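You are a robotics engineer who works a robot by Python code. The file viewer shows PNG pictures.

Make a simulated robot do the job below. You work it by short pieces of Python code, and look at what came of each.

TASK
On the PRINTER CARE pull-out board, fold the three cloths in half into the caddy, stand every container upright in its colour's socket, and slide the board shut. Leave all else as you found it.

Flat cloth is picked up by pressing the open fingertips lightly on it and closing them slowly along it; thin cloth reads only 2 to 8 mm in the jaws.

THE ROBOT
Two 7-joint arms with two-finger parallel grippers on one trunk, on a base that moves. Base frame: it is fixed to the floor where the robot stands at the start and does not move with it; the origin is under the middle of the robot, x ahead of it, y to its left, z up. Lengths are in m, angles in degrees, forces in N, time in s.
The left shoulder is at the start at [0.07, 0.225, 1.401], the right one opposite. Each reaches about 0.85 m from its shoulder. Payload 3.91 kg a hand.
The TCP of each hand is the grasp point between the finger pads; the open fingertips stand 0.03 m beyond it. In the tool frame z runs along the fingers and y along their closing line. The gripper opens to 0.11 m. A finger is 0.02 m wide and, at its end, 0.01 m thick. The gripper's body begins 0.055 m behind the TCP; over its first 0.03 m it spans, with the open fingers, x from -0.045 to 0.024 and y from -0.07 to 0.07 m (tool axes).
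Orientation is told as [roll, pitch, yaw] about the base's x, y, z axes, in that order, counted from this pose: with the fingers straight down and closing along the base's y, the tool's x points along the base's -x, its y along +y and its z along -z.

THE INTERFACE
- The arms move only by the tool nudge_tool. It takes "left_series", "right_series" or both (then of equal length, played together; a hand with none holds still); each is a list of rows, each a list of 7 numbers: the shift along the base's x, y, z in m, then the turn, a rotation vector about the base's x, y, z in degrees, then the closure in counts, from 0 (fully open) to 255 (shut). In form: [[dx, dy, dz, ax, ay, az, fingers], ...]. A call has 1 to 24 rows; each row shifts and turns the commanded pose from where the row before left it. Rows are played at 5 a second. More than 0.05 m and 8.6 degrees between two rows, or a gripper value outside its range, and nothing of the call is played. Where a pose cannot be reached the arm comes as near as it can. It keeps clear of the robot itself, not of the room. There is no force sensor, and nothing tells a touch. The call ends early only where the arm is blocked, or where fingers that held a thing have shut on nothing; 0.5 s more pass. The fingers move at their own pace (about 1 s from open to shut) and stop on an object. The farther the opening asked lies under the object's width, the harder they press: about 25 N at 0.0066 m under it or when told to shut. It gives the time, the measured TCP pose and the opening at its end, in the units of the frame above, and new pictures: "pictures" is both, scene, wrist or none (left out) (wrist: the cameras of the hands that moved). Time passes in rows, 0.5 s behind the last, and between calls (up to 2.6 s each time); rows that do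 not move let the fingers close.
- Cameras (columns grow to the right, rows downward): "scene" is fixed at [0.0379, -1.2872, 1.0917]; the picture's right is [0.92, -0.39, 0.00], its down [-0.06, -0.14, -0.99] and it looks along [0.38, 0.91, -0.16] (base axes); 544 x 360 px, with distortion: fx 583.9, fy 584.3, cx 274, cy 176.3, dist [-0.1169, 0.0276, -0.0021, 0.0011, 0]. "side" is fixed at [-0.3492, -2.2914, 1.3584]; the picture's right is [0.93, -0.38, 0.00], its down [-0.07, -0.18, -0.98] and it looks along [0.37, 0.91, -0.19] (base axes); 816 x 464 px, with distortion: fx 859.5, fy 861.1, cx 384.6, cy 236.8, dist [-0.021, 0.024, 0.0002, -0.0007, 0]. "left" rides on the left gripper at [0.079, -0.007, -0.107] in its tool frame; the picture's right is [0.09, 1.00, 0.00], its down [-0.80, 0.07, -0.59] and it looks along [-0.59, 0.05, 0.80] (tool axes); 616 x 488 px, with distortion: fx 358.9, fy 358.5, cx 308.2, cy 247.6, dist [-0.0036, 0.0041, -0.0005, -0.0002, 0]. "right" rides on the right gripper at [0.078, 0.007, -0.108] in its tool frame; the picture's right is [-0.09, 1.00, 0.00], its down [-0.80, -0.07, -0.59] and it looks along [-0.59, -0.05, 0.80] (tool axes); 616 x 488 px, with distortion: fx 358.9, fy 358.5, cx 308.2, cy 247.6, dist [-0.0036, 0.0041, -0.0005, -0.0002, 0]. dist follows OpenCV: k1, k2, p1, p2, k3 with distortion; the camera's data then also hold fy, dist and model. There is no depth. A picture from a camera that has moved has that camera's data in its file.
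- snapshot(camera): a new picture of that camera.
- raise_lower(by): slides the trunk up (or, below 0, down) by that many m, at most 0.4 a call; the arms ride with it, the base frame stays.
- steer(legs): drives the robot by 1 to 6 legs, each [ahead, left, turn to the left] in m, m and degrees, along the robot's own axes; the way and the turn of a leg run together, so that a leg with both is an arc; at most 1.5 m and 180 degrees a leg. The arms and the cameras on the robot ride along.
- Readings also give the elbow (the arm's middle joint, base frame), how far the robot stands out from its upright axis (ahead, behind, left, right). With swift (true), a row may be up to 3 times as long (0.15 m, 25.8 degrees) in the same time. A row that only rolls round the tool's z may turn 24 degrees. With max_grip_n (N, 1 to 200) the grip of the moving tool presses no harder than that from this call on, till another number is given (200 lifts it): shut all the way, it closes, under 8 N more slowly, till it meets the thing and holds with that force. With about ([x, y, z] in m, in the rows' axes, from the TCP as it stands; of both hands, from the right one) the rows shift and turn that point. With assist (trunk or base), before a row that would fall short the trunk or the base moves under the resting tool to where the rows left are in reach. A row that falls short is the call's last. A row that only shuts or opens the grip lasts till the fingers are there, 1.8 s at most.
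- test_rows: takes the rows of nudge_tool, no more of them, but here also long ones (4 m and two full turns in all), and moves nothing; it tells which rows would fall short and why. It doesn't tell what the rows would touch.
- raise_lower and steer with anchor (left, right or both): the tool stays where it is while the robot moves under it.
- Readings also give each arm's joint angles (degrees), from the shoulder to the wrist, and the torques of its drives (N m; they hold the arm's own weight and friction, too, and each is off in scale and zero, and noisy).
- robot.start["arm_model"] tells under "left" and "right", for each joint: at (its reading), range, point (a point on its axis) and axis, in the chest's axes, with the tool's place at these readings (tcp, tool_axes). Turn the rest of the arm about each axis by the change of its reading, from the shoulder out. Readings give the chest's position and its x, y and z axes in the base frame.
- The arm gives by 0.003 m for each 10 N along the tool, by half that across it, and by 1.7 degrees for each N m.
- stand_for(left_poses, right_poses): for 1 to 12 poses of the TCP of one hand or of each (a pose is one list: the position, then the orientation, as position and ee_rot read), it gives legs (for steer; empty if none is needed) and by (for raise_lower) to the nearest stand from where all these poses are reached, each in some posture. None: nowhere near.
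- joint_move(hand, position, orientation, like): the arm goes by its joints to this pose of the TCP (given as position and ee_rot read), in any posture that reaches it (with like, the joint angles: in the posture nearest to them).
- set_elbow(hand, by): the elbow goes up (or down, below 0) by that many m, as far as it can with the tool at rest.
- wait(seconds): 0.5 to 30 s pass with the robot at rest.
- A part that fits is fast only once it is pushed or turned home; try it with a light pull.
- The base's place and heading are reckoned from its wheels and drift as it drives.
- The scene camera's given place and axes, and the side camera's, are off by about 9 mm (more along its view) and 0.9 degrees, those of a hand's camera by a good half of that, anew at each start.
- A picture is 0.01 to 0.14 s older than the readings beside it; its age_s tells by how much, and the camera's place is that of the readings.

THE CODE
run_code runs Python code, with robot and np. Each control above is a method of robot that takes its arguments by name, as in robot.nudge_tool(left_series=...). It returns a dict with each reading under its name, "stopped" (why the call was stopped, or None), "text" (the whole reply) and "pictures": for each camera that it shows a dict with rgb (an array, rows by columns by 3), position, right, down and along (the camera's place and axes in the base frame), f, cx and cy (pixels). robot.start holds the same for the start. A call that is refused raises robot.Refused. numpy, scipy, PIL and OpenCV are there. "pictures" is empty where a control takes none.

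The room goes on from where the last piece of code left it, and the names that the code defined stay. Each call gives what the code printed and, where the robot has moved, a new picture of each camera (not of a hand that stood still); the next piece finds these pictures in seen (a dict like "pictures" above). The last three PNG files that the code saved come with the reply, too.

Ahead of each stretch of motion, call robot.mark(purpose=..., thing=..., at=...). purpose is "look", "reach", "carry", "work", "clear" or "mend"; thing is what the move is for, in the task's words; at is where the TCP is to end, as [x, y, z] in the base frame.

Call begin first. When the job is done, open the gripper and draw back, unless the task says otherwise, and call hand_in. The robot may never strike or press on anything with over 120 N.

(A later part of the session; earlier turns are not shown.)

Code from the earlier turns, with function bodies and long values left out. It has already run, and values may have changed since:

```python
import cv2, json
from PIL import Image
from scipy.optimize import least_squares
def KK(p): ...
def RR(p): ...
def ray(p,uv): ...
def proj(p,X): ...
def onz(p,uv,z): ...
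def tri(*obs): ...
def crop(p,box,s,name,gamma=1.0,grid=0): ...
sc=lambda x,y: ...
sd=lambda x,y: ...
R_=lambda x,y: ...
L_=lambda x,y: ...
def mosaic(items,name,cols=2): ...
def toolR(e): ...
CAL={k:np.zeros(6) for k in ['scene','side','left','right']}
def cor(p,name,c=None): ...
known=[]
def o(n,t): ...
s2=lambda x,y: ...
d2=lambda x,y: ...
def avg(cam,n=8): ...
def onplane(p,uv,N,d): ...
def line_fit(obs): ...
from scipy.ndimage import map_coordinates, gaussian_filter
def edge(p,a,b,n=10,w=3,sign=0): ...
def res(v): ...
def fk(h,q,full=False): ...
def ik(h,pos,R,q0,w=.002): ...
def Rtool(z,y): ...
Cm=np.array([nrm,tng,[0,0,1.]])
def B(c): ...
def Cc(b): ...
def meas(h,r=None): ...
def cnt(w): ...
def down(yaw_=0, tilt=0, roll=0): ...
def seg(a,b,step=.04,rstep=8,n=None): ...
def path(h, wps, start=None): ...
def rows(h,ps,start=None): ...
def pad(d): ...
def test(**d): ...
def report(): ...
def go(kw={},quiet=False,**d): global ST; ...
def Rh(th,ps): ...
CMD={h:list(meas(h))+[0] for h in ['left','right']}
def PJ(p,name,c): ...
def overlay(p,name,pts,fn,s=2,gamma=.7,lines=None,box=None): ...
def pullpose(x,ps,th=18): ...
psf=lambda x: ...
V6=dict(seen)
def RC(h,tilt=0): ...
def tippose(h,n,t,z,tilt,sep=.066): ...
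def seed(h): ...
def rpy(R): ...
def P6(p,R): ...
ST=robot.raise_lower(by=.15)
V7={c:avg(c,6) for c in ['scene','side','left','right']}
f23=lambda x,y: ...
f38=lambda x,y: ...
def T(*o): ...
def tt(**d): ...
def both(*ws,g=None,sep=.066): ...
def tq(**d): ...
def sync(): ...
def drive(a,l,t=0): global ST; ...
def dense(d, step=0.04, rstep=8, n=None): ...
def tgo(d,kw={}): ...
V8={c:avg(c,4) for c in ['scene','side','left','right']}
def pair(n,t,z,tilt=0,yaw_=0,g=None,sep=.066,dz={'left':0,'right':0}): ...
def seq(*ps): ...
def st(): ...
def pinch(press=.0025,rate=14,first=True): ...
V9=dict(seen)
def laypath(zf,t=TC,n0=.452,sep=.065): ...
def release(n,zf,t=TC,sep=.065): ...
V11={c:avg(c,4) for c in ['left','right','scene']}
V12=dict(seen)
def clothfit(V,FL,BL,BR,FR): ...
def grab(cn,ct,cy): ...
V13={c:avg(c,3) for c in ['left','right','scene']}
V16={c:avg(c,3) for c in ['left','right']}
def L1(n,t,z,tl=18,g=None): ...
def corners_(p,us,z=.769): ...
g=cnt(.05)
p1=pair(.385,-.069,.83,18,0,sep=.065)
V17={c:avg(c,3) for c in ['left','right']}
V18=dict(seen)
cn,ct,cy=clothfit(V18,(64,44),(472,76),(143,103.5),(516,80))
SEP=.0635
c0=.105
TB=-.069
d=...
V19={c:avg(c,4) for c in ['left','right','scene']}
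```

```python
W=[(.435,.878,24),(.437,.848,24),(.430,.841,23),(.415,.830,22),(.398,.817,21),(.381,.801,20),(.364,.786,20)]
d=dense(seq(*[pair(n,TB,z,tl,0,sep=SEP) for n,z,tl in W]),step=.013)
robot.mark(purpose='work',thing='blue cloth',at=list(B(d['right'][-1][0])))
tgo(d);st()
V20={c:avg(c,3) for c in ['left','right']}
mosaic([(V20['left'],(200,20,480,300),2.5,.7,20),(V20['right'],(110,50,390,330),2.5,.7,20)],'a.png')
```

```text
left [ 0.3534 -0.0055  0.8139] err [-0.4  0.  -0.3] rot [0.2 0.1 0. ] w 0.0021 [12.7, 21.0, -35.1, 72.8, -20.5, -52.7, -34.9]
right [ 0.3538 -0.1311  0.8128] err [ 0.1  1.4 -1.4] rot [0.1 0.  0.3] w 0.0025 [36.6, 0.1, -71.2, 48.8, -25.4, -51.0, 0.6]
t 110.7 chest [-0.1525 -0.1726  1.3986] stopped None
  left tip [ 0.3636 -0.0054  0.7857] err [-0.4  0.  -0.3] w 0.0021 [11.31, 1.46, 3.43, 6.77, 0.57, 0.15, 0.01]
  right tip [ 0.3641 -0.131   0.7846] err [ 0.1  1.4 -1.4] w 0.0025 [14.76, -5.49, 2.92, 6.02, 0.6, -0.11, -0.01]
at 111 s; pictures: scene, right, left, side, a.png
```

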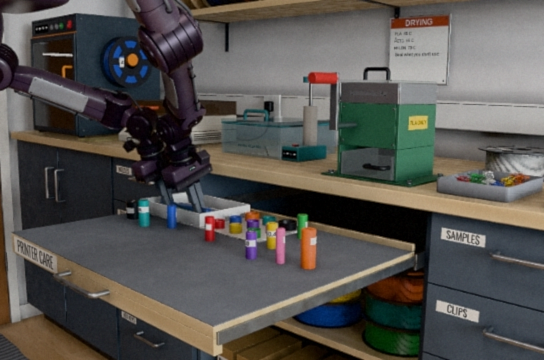

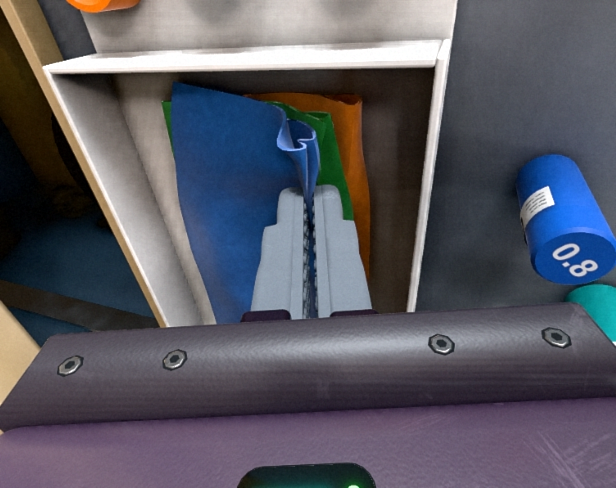

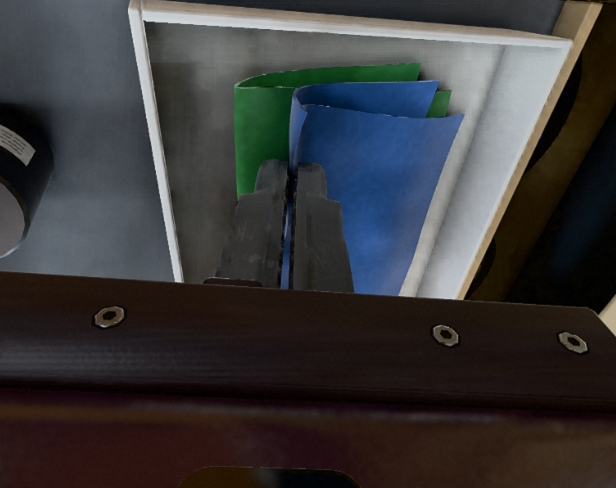

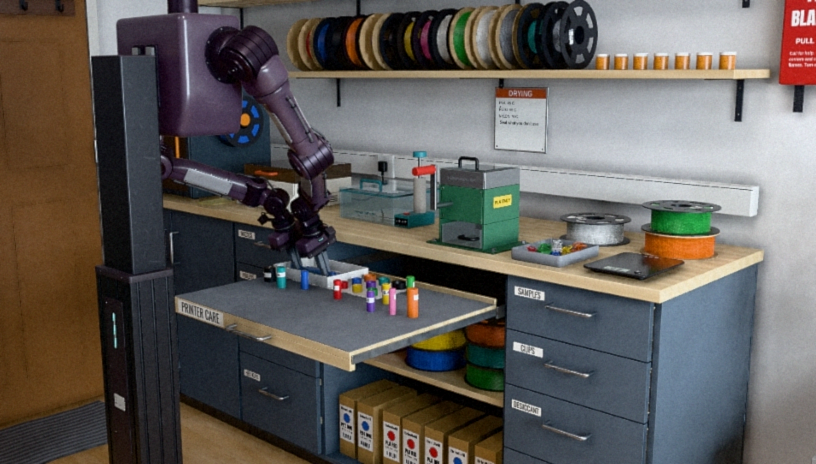

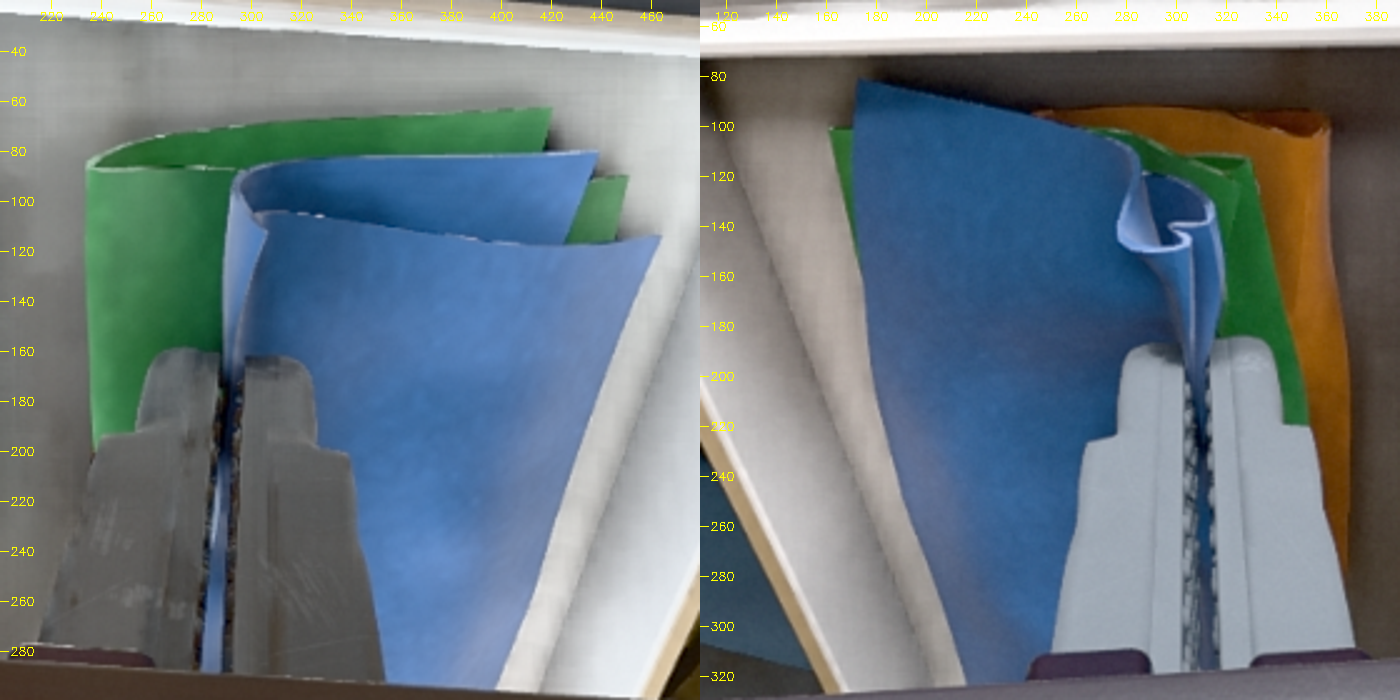

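```python
robot.mark(purpose='clear',thing='blue cloth',at=list(B([.33,-.133,.90])))
g=cnt(.02)
d=seq(*[pair(n,TB,z,tl,0,sep=SEP,g=g) for n,z,tl in [(.364,.788,19),(.363,.789,18),(.362,.790,18),(.360,.797,18),(.357,.808,18),(.353,.825,18),(.347,.85,17),(.34,.875,16)]])
tgo(d);st()
V21={c:avg(c,4) for c in ['left','right','scene','side']};S21=ST
mosaic([(V21['left'],(200,0,480,280),2.5,.7,20),(V21['right'],(130,30,410,310),2.5,.7,20)],'a.png')
crop(V21['scene'],(115,180,325,280),6.5,'b.png',.7,10)
```

```text
left [ 0.3315 -0.0056  0.9032] err [-0.2 -0.1 -0.6] rot [-0.1  0.1 -0.1] w 0.0202 [6.1, 17.0, -17.2, 90.7, -43.2, -70.8, -27.9]
right [ 0.3314 -0.1326  0.9034] err [-0.3 -0.1 -0.4] rot [ 0.1 -0.2  0.3] w 0.0195 [32.4, 4.7, -55.6, 70.0, -48.2, -68.4, 10.0]
t 113.4 chest [-0.1529 -0.1728  1.3984] stopped None
  left tip [ 0.3397 -0.0057  0.8743] err [-0.2 -0.1 -0.6] w 0.0202 [11.2, 1.68, 2.54, 7.03, 0.52, 0.11, -0.01]
  right tip [ 0.3398 -0.1325  0.8746] err [-0.3 -0.1 -0.4] w 0.0195 [14.32, -4.7, 3.27, 7.13, 0.45, -0.09, 0.04]
at 113 s; pictures: scene, right, left, side, a.png, b.png
```

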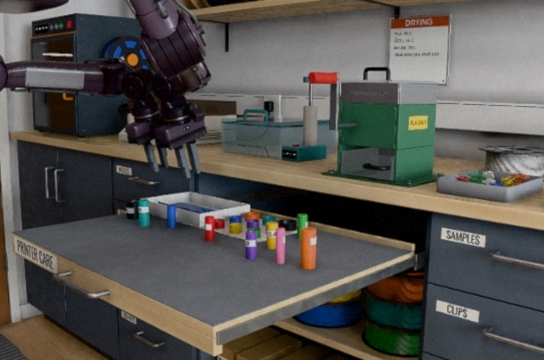

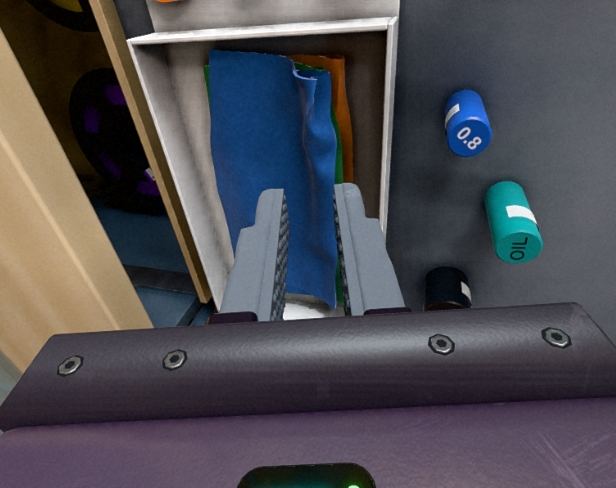

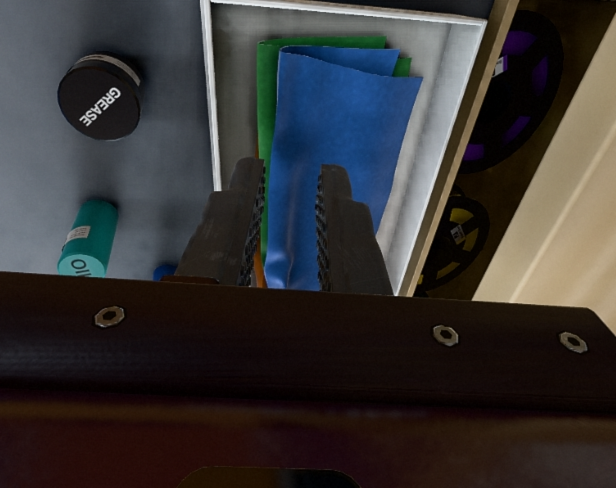

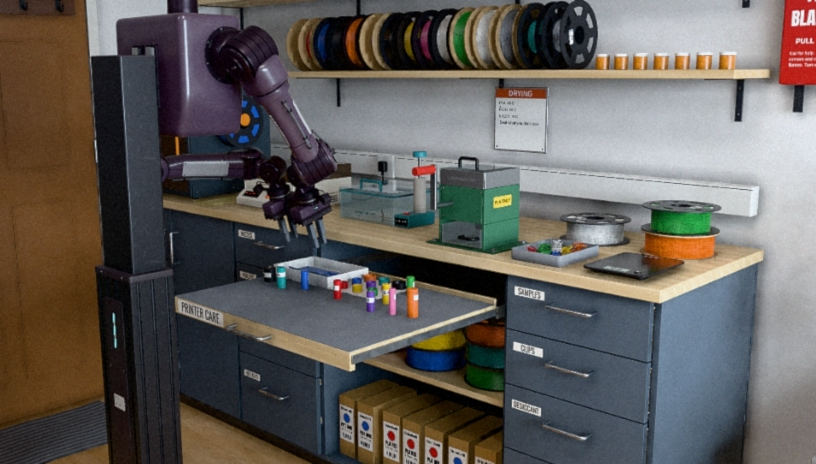

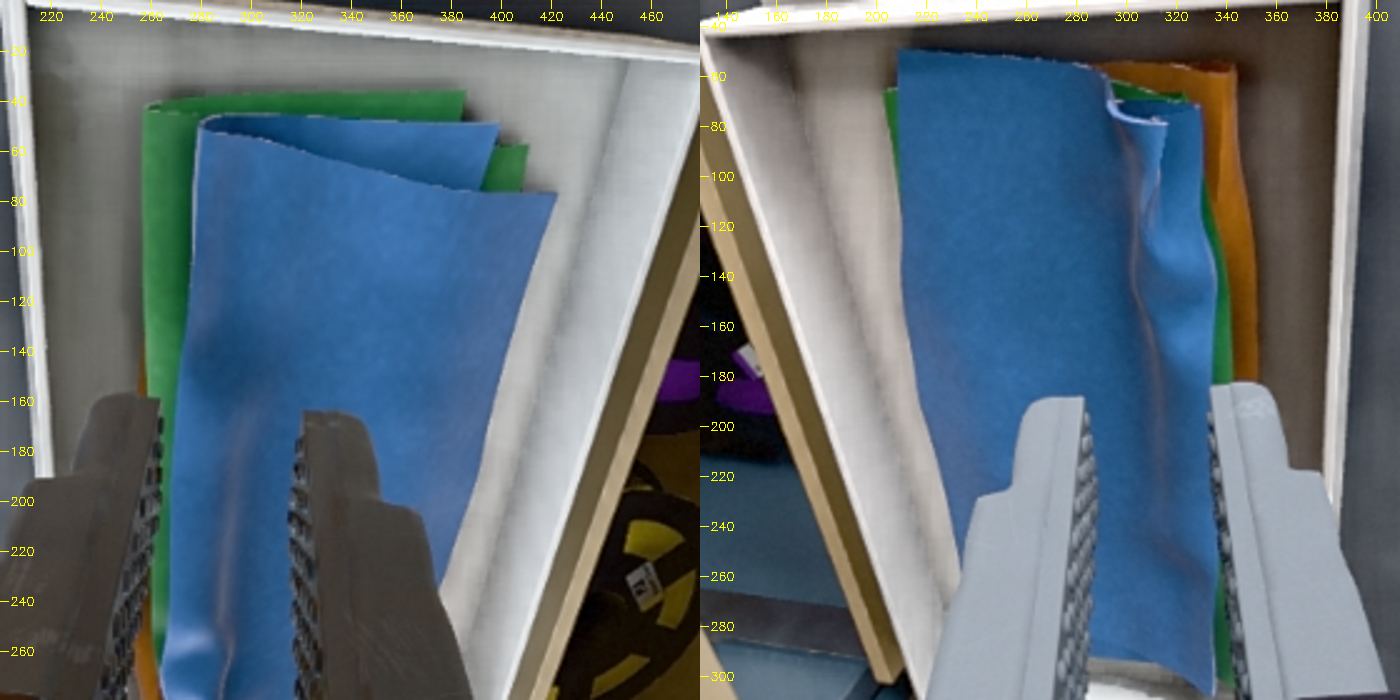

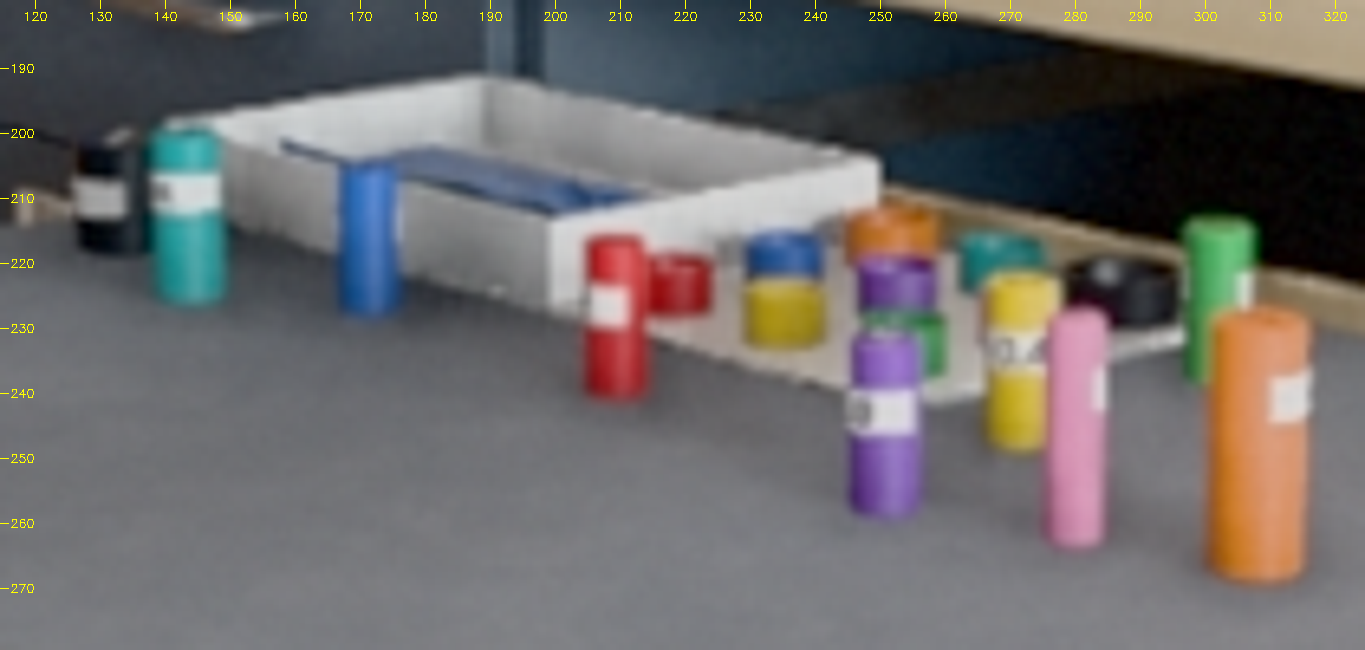

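```python
def plan(p,name,nr,tr,z,s=3000,gamma=.7):
    ns=np.arange(nr[1],nr[0],-1/s);ts=np.arange(tr[1],tr[0],-1/s)
    N,Tt=np.meshgrid(ns,ts,indexing='ij');X=np.stack([N,Tt,np.full_like(N,z)],-1).reshape(-1,3)@Cm
    pc=cor(p,name);c=(X-pc['position'])@RR(pc).T
    x=c[:,0]/c[:,2];y=c[:,1]/c[:,2];k1,k2,p1,p2,k3=pc['dist'];r2=x*x+y*y;f=1+k1*r2+k2*r2*r2
    u=(pc['f']*(x*f+2*p1*x*y+p2*(r2+2*x*x))+pc['cx']).reshape(N.shape).astype(np.float32);v=(pc['fy']*(y*f+p1*(r2+2*y*y)+2*p2*x*y)+pc['cy']).reshape(N.shape).astype(np.float32)
    im=cv2.remap((255*(np.asarray(p['rgb'],float)/255)**gamma).astype(np.uint8),u,v,cv2.INTER_CUBIC)
    for n in np.arange(np.ceil(nr[0]*50)/50,nr[1],.02):
        Y=int((nr[1]-n)*s);cv2.line(im,(0,Y),(8,Y),(255,255,0),1);cv2.putText(im,'%.2f'%n,(10,Y+4),0,.4,(255,255,0),1)
    for t in np.arange(np.ceil(tr[0]*50)/50,tr[1],.02):
        Xp=int((tr[1]-t)*s);cv2.line(im,(Xp,0),(Xp,8),(255,255,0),1);cv2.putText(im,'%.2f'%t,(Xp-18,20),0,.4,(255,255,0),1)
    return im
Image.fromarray(np.vstack([plan(V21[h],h,(.31,.48),(-.2,.06),.776,3500) for h in ['left','right']])).save('a.png')
```

```text
at 113 s; pictures: a.png
```

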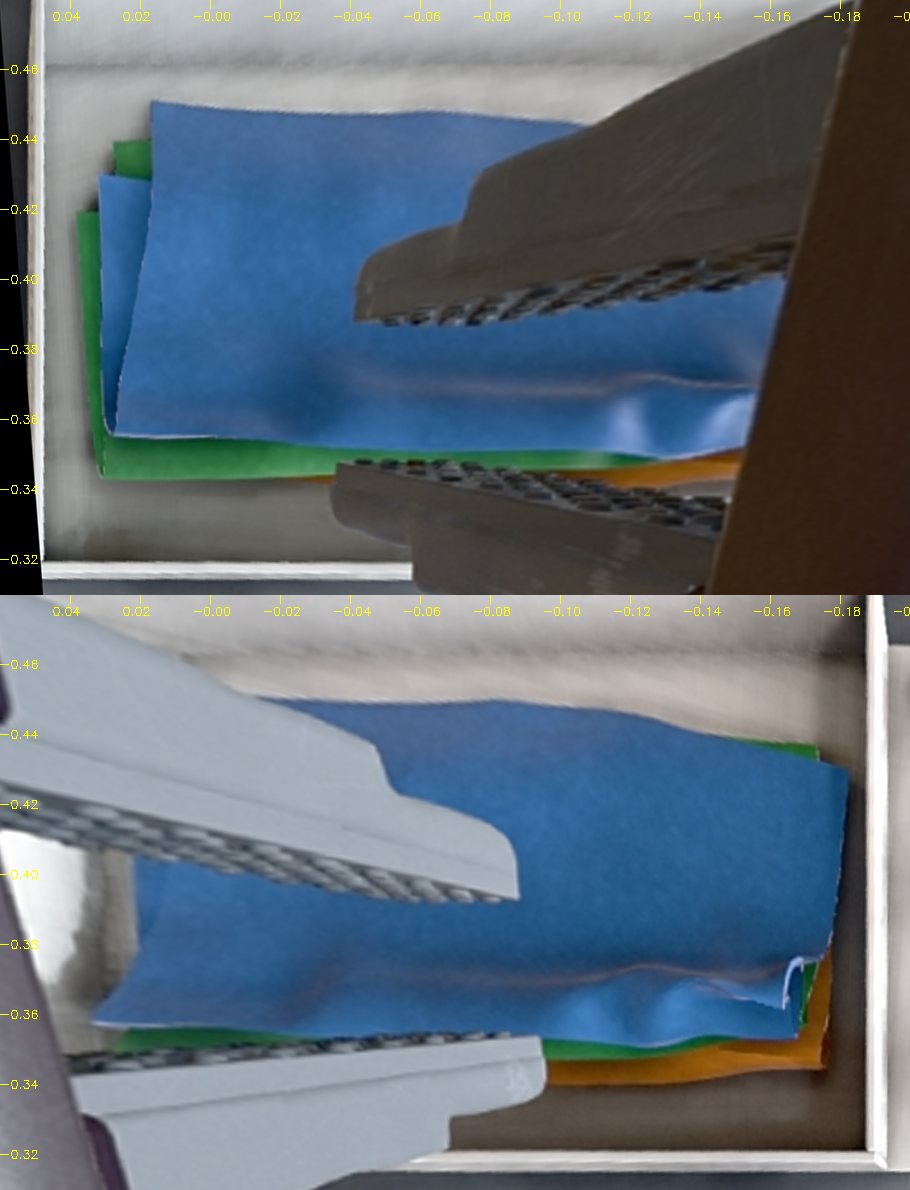

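```python
ZB=.7605;ZP=.7635
OBJ={}
for k,(n,t,r,z) in dict(black=(.256,-.002,.0175,.802),teal=(.236,-.085,.0125,.82),blue=(.272,-.141,.01,.811),red=(.264,-.287,.01,.811),purple=(.24,-.439,.01,.811),yellow=(.317,-.418,.0105,.811),pink=(.257,-.499,.008,.826),orange=(.273,-.553,.0125,.833),green=(.423,-.408,.0105,.811)).items(): OBJ['c_'+k]=np.array([n,t,r,z])
pB=cor(V7['left'],'left')
for k,u,r in [('green',(158,42),.0155),('yellow',(300,52),.0155),('red',(441,66),.0148),('pink',(204,162),.013),('purple',(335,173),.0148),('blue',(461,184),.0148),('black',(249,259),.022),('teal',(364,268),.0165),('orange',(477,278),.017)]:
    c=Cc(onz(pB,f23(*u),.783));OBJ['s_'+k]=np.array([c[0],c[1],r,.783]);print(k,c)
def camC(p,name,c=None):
    pc=cor(p,name,c);return Cm@pc['position'],RR(pc)@Cm.T
def prj(p,cam,X):
    c=(X-cam[0])@cam[1].T;x=c[:,0]/c[:,2];y=c[:,1]/c[:,2];k1,k2,p1,p2,k3=p['dist'];r2=x*x+y*y;f=1+k1*r2+k2*r2*r2
    return np.stack([p['f']*(x*f+2*p1*x*y+p2*(r2+2*x*x))+p['cx'],p['fy']*(y*f+p1*(r2+2*y*y)+2*p2*x*y)+p['cy']],1)
CH=.0006
def outline(o,c,z0,sock=False):
    n,t,r,z1=o[:4];d=np.array([c[0]-n,c[1]-t]);D=np.linalg.norm(d);a0=np.arctan2(d[1],d[0]);b=np.arccos(min(.999,r/D))
    ch_=0 if sock else CH
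    def circ(a,z,r): return np.stack([n+r*np.cos(a),t+r*np.sin(a),z+0*a],1)
    f=np.linspace(.12,.88,7);g=np.linspace(.15,.85,6)
    P1=circ(a0+b+(2*np.pi-2*b)*f,z1-ch_*.5,r-ch_*.5)
    P2=circ(a0-b+0*g,z1+(z0-z1)*g,r);P3=circ(a0-b+2*b*f,z0+ch_*.5,r-ch_*.5);P4=circ(a0+b+0*g,z0+(z1-z0)*g,r)
    return np.vstack([P1,P2,P3,P4])
def normals(u):
    N=np.zeros_like(u);cen=u.mean(0)
    for a,b in [(0,7),(7,13),(13,20),(20,26)]:
        d=np.gradient(u[a:b],axis=0);n=np.stack([-d[:,1],d[:,0]],1);n/=np.linalg.norm(n,axis=1)[:,None]+1e-9
        N[a:b]=n*np.sign(((u[a:b]-cen)*n).sum(1))[:,None]
    return N
IM=[]
for nm,V,stn in [('6',V6,1),('7',V7,1),('8',V8,2),('9',V9,2),('11',V11,3),('12',V12,3),('13',V13,3),('16',V16,3),('18',V18,3),('21',V21,3)]:
    for h in ['left','right']:
        if (nm,h) not in [('6','right'),('7','right')]: IM.append(dict(nm=nm,h=h,p=V[h],st=stn))
def drawfit(ims,fn,cols=3,s=1.0,camf=None):
    out=[]
    for I in ims:
        a=cv2.resize((255*(np.asarray(I['p']['rgb'],float)[:335]/255)**.75).astype(np.uint8),None,fx=s,fy=s,interpolation=cv2.INTER_CUBIC);cam=camf(I) if camf else camC(I['p'],I['h'])
        for k,o in OBJ.items():
            X=outline(o,cam[0],ZP if k[0]=='s' else ZB,k[0]=='s')
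            if ((X-cam[0])@cam[1][2]).min()<.05: continue
            for q in prj(I['p'],cam,X):
                if abs(q).max()<2000: cv2.circle(a,(int((q[0]+.5)*s),int((q[1]+.5)*s)),1,(255,255,255) if k[0]=='c' else (0,255,255),-1)
        cv2.putText(a,I['nm']+I['h'],(5,15),0,.5,(255,255,0),1);out.append(a)
    while len(out)%cols: out.append(out[0]*0)
    Image.fromarray(np.vstack([np.hstack(out[i:i+cols]) for i in range(0,len(out),cols)])).save(fn)
drawfit(IM[:9],'a.png');drawfit(IM[9:],'b.png')
```

```text
green [ 0.3441 -0.3394  0.783 ]
yellow [ 0.3422 -0.2827  0.783 ]
red [ 0.3419 -0.226   0.783 ]
pink [ 0.3947 -0.3425  0.783 ]
purple [ 0.3939 -0.2837  0.783 ]
blue [ 0.3934 -0.2265  0.783 ]
black [ 0.4457 -0.3415  0.783 ]
teal [ 0.4448 -0.2839  0.783 ]
orange [ 0.4447 -0.2269  0.783 ]
at 113 s; pictures: a.png, b.png
```

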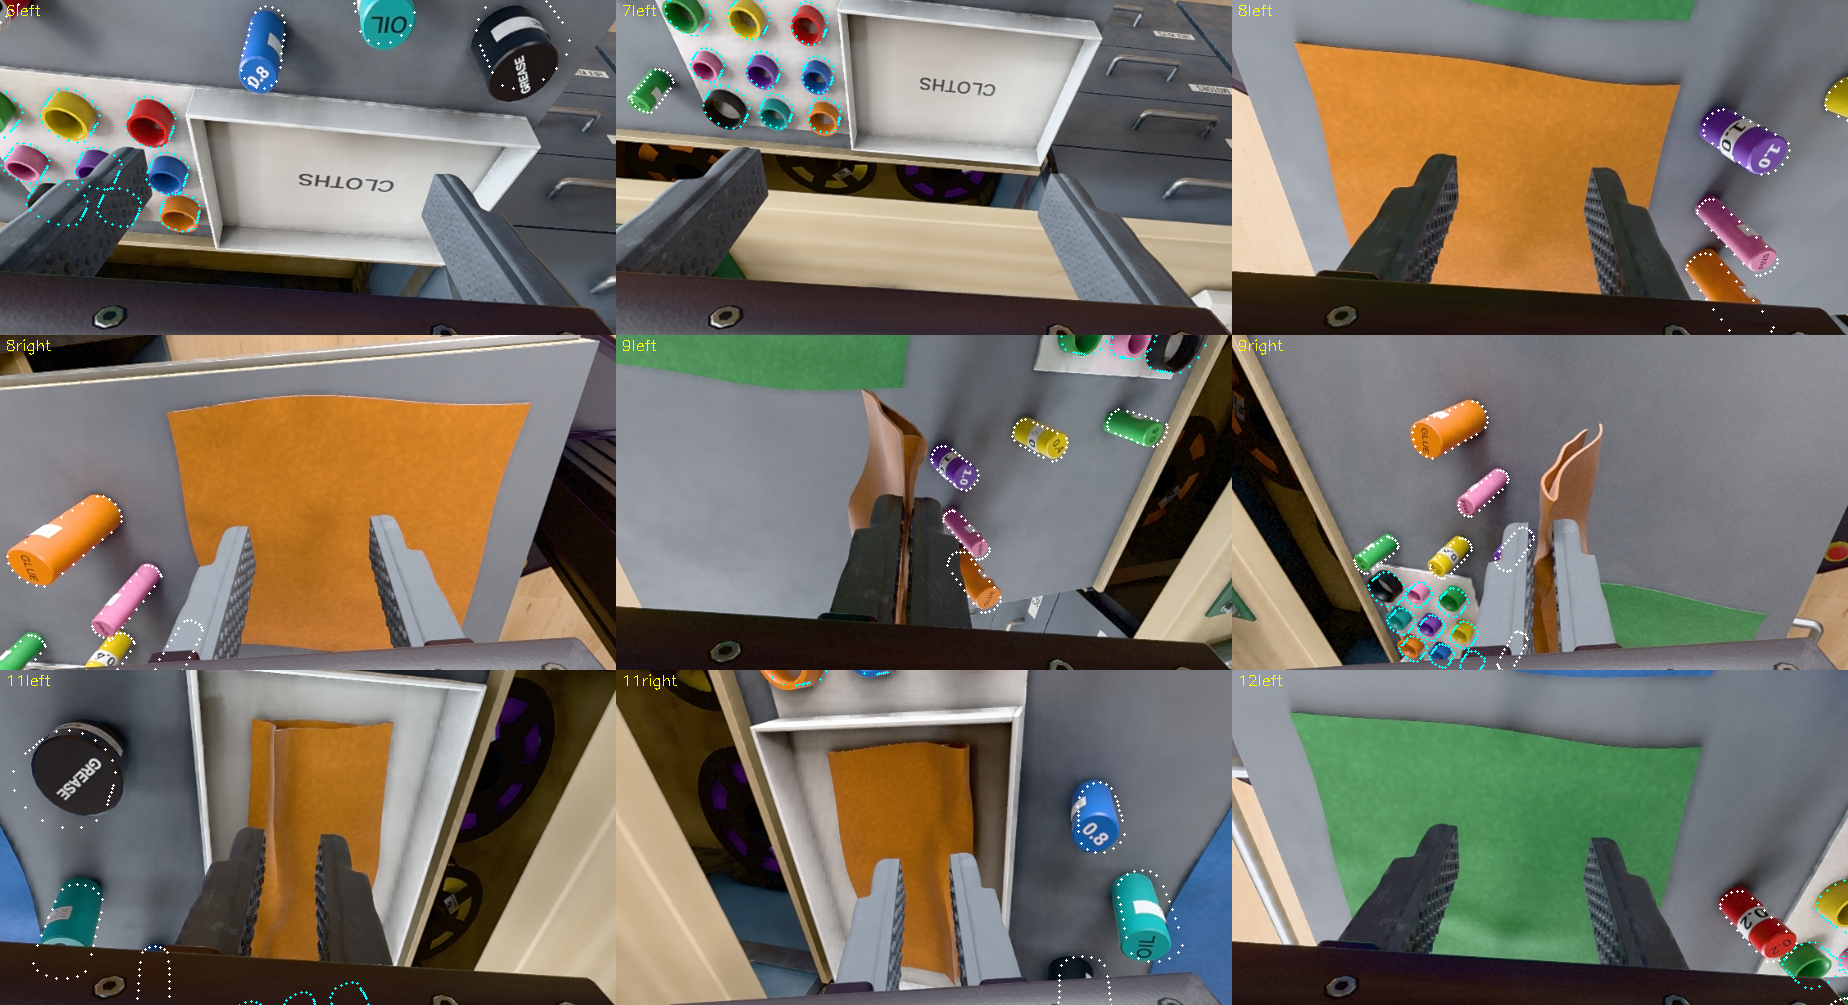

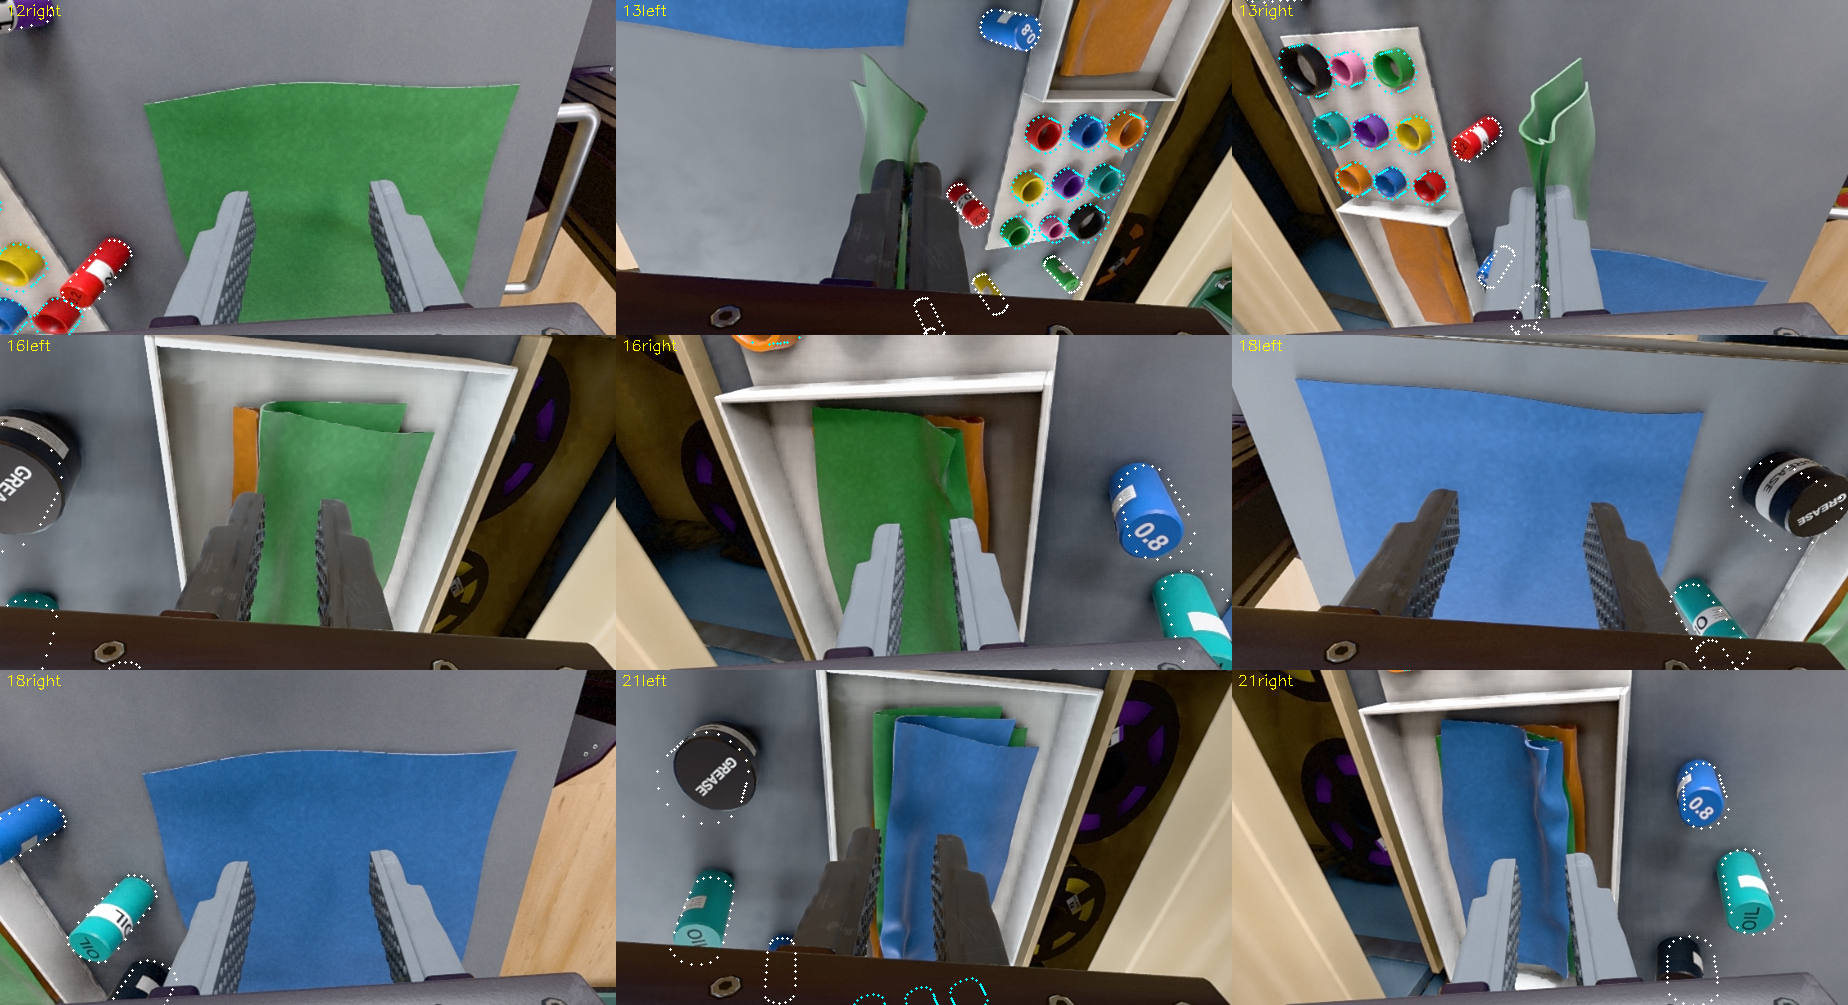

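```python
HUE=dict(teal=(160,195),blue=(203,232),red=(345,375),purple=(255,290),yellow=(42,66),pink=(305,342),orange=(15,40),green=(95,150))
def sample(img,q): return np.stack([map_coordinates(img[...,c],[q[...,1],q[...,0]],order=1,mode='nearest') for c in range(3)],-1)
def iscol(c,k):
    mx=c.max(-1);mn=c.min(-1)
    if k=='black': return (mx<62)
    hsv=cv2.cvtColor((c/255).astype(np.float32).reshape(-1,1,3),cv2.COLOR_RGB2HSV).reshape(c.shape)
    lo,hi=HUE[k];h=(hsv[...,0]-lo)%360
    return (h<=hi-lo)&(hsv[...,1]>(.22 if k=='pink' else .38))&(mx-mn>25)
def bodyrow(h,u): return (272+u*35/600 if h=='left' else 335-u*33/600)
def findedges(I,k,o,cam,w,z0=None,sel=None):
    p=I['p'];img=np.asarray(p['rgb'],float);sock=k[0]=='s';col=k[2:]
    X=outline(o,cam[0],(ZP if sock else ZB) if z0 is None else z0,sock)
    if ((X-cam[0])@cam[1][2]).min()<.05: return []
    u=prj(p,cam,X)
    if abs(u).max()>1500: return []
    N=normals(u);out=[];ss=np.arange(-w-3,w+3.01,.25)
    for i in range(len(u)):
        if sel is not None and i not in sel: continue
        if not(4<u[i,0]<611 and 4<u[i,1]<bodyrow(I['h'],u[i,0])-(10 if 215<u[i,0]<400 else 16)): continue
        tg=np.array([-N[i,1],N[i,0]])
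        pr=sum(sample(img,u[i]+ss[:,None]*N[i]+j*tg) for j in(-1,0,1))/3
        m=iscol(pr,col)
        tr=[j for j in range(10,len(ss)-11) if m[j] and not m[j+1] and m[j-8:j].all() and not m[j+3:j+10].any()]
        if not tr: continue
        j=min(tr,key=lambda j:abs(ss[j]))
        a=pr[max(j-11,0):j-6].mean(0);b=pr[j+7:j+12].mean(0)
        if col!='black' and (b.max()-b.min())>45: continue
        if col=='black' and b.max()<80: continue
        dv=b-a;sv=(pr[j-8:j+9]-a)@dv/(dv@dv)
        c=np.where((sv[:-1]<.5)&(sv[1:]>=.5))[0]
        if not len(c): continue
        c=c[np.argmin(abs(c-8))];s=ss[j-8+c]+.25*(.5-sv[c])/(sv[c+1]-sv[c])
        out.append((i,u[i]+s*N[i],N[i]))
    return out
OBJ['c_black'][:3]=[.2605,.002,.016];OBJ['c_teal'][:3]=[.2385,-.0845,.011];OBJ['c_blue'][:3]=[.2745,-.141,.0095]
STO={1:np.zeros(3),2:np.zeros(3),3:np.zeros(3)}
for I in IM: I['d']=np.zeros(6);I['base']={}
def camI(I,c=None,so=None,d=None):
    c=CAL[I['h']] if c is None else c;so=STO[I['st']] if so is None else so;d=I['d'] if d is None else d
    if 'R0' not in I: I['R0']=RR(I['p'])@Cm.T;I['p0']=Cm@np.array(I['p']['position'])
    R=I['R0'];pos=I['p0']+R.T@c[:3];R=cv2.Rodrigues(c[3:].copy())[0]@R
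    Y=cv2.Rodrigues(np.array([0,0,so[2]]))[0];cen=np.array([.3,-.28,0])
    pos=Y@(pos-cen)+cen+np.array([so[0],so[1],0])+d[:3];R=R@Y.T@cv2.Rodrigues(d[3:].copy())[0].T
    return pos,R
from scipy.sparse import lil_matrix
def BA(w,ref=3,verbose=True):
    global ZB
    keys=list(OBJ);E=[]
    for ii,I in enumerate(IM):
        cam=camI(I)
        for k in I.get('keys',keys):
            e=findedges(I,k,OBJ[k],cam,w)
            if len(e)>=5: E.append((ii,k,np.array([x[0] for x in e]),np.array([x[1] for x in e]),np.array([x[2] for x in e])))
    sts=[s for s in STO if s!=ref]
    nO=len(keys)*4;iS=12+nO;iD=iS+3*len(sts)
    v0=np.concatenate([CAL['left'],CAL['right']]+[OBJ[k] for k in keys]+[STO[s] for s in sts]+[I['d'] for I in IM]+[[ZP-ZB]])
    kn=[x for x in known if x[1] in('left','right')]
    def unpack(v):
        return {'left':v[:6],'right':v[6:12]},{k:v[12+4*i:16+4*i] for i,k in enumerate(keys)},{**{s:v[iS+3*i:iS+3*i+3] for i,s in enumerate(sts)},ref:STO[ref]},[v[iD+6*i:iD+6*i+6] for i in range(len(IM))]
    def f(v):
        C,O,SO,D=unpack(v);cams=[camI(I,C[I['h']],SO[I['st']],D[i]) for i,I in enumerate(IM)];r=[]
        for ii,k,idx,uv,N in E:
            X=outline(O[k],cams[ii][0],ZB+v[-1] if k[0]=='s' else ZB,k[0]=='s')[idx]
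            r.append(((prj(IM[ii]['p'],cams[ii],X)-uv)*N).sum(1)/.5)
        for p,n,uv,Xk,s in kn: r.append((proj(cor(p,n,C[n]),Xk)[0]-uv)/s)
        r.append(v[:12]/np.tile([.005,.005,.01,.01,.01,.01],2));r.append((v[12:iS]-v0[12:iS])/.01);r.append(v[iS:iD]/np.tile([.004,.004,.005],len(sts)))
        r.append(v[iD:-1]/np.tile([.0005]*3+[.002]*3,len(IM)));r.append([(v[-1]-.003)/.002])
        return np.concatenate(r)
    s=least_squares(f,v0,x_scale=.001,loss='soft_l1',max_nfev=12)
    C,O,SO,D=unpack(s.x)
    for h in C: CAL[h]=C[h].copy()
    for k in O: OBJ[k]=O[k].copy()
    for k in SO: STO[k]=SO[k].copy()
    for I,d in zip(IM,D): I['d']=d.copy()
    ne=sum(len(e[2]) for e in E)
    print('edges',ne,'median',np.median(abs(s.fun[:ne]))*.5,'rms',np.sqrt(np.mean(s.fun[:ne]**2))*.5,'plate',s.x[-1])
    if verbose:
        for h in C: print(h,C[h][:3],np.degrees(C[h][3:]))
        for k in O: print(k,O[k],sum(len(e[2]) for e in E if e[1]==k))
        print(STO);print(np.round(np.array(D)[:,:3]*1000,1).tolist());print(np.round(s.fun[ne:ne+16],1))
import time;t0=time.time()
BA(7,verbose=False);print(time.time()-t0);BA(3)
```

```text
edges 1837 median 0.22647707385725457 rms 1.0375511755090159 plate 0.0035691072096889235
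16.015900373458862
edges 1849 median 0.1763470914160304 rms 0.4500470377400646 plate 0.003406906866416284
left [0.0056 0.0077 0.0149] [-0.0723 -0.4864 -0.2097]
right [-0.0019 -0.0021  0.0002] [ 0.4349 -0.4318 -0.0822]
c_black [0.2623 0.0024 0.0156 0.803 ] 19
c_teal [ 0.2386 -0.0815  0.0119  0.8197] 128
c_blue [ 0.2741 -0.1409  0.0105  0.8122] 146
c_red [ 0.266  -0.2856  0.0105  0.8116] 88
c_purple [ 0.2404 -0.4375  0.0105  0.8117] 49
c_yellow [ 0.3203 -0.4152  0.0104  0.8116] 71
c_pink [ 0.2585 -0.4963  0.0085  0.8257] 96
c_orange [ 0.2757 -0.5497  0.0134  0.8317] 74
c_green [ 0.4225 -0.4068  0.01    0.8127] 101
s_green [ 0.3431 -0.3402  0.0139  0.7825] 121
s_yellow [ 0.343  -0.2825  0.014   0.7826] 145
s_red [ 0.343  -0.2246  0.014   0.7828] 113
s_pink [ 0.3961 -0.3403  0.0121  0.7826] 143
s_purple [ 0.3957 -0.2823  0.0138  0.7827] 116
s_blue [ 0.3957 -0.2246  0.0139  0.7827] 105
s_black [ 0.4489 -0.3401  0.0209  0.7837] 99
s_teal [ 0.4487 -0.2824  0.0152  0.7829] 104
s_orange [ 0.4488 -0.2245  0.0173  0.7827] 131
{1: array([-0.0012,  0.0005,  0.002 ]), 2: array([0.0001, 0.0016, 0.0024]), 3: array([0., 0., 0.])}
[[0.4, -0.3, 0.5], [-0.4, 0.3, -0.0], [0.2, -0.0, 0.1], [-0.3, 0.1, -0.2], [0.1, 0.0, -0.2], [0.0, -0.1, 0.0], [-0.0, -0.4, 0.2], [-0.0, -0.1, 0.3], [0.2, -0.1, -0.0], [0.2, 0.2, 0.3], [0.3, -0.2, 0.2], [0.1, 0.4, -0.1], [0.0, -0.0, 0.0], [-0.7, 0.0, 0.6], [-0.1, 0.2, 0.1], [-0.2, 0.1, 0.4], [-0.1, -1.0, 0.2], [0.2, 0.4, -0.1]]
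[ 0.3 -2.4  0.7 -0.6 -1.9 -2.1 -1.2 -1.1  0.2 -1.9  0.4 -0.7 -1.7 -2.1
 -1.3 -0.8]
at 113 s; pictures: none, as the robot has not moved
```

```python
for I in IM:
    if I['nm']=='6': I6=I
a=plan(V6['left'],'left',(.322,.372),(-.305,-.203),.7827,10000,.8)
b=plan(V13['right'],'right',(.32,.475),(-.365,-.2),.7827,6000,.8)
Image.fromarray(a).save('a.png');Image.fromarray(b).save('b.png')
drawfit([I for I in IM if I['nm']+I['h'] in('6left','11left','18left','21left')],'c.png',2,1.4,camI)
```

```text
at 113 s; pictures: a.png, b.png, c.png
```

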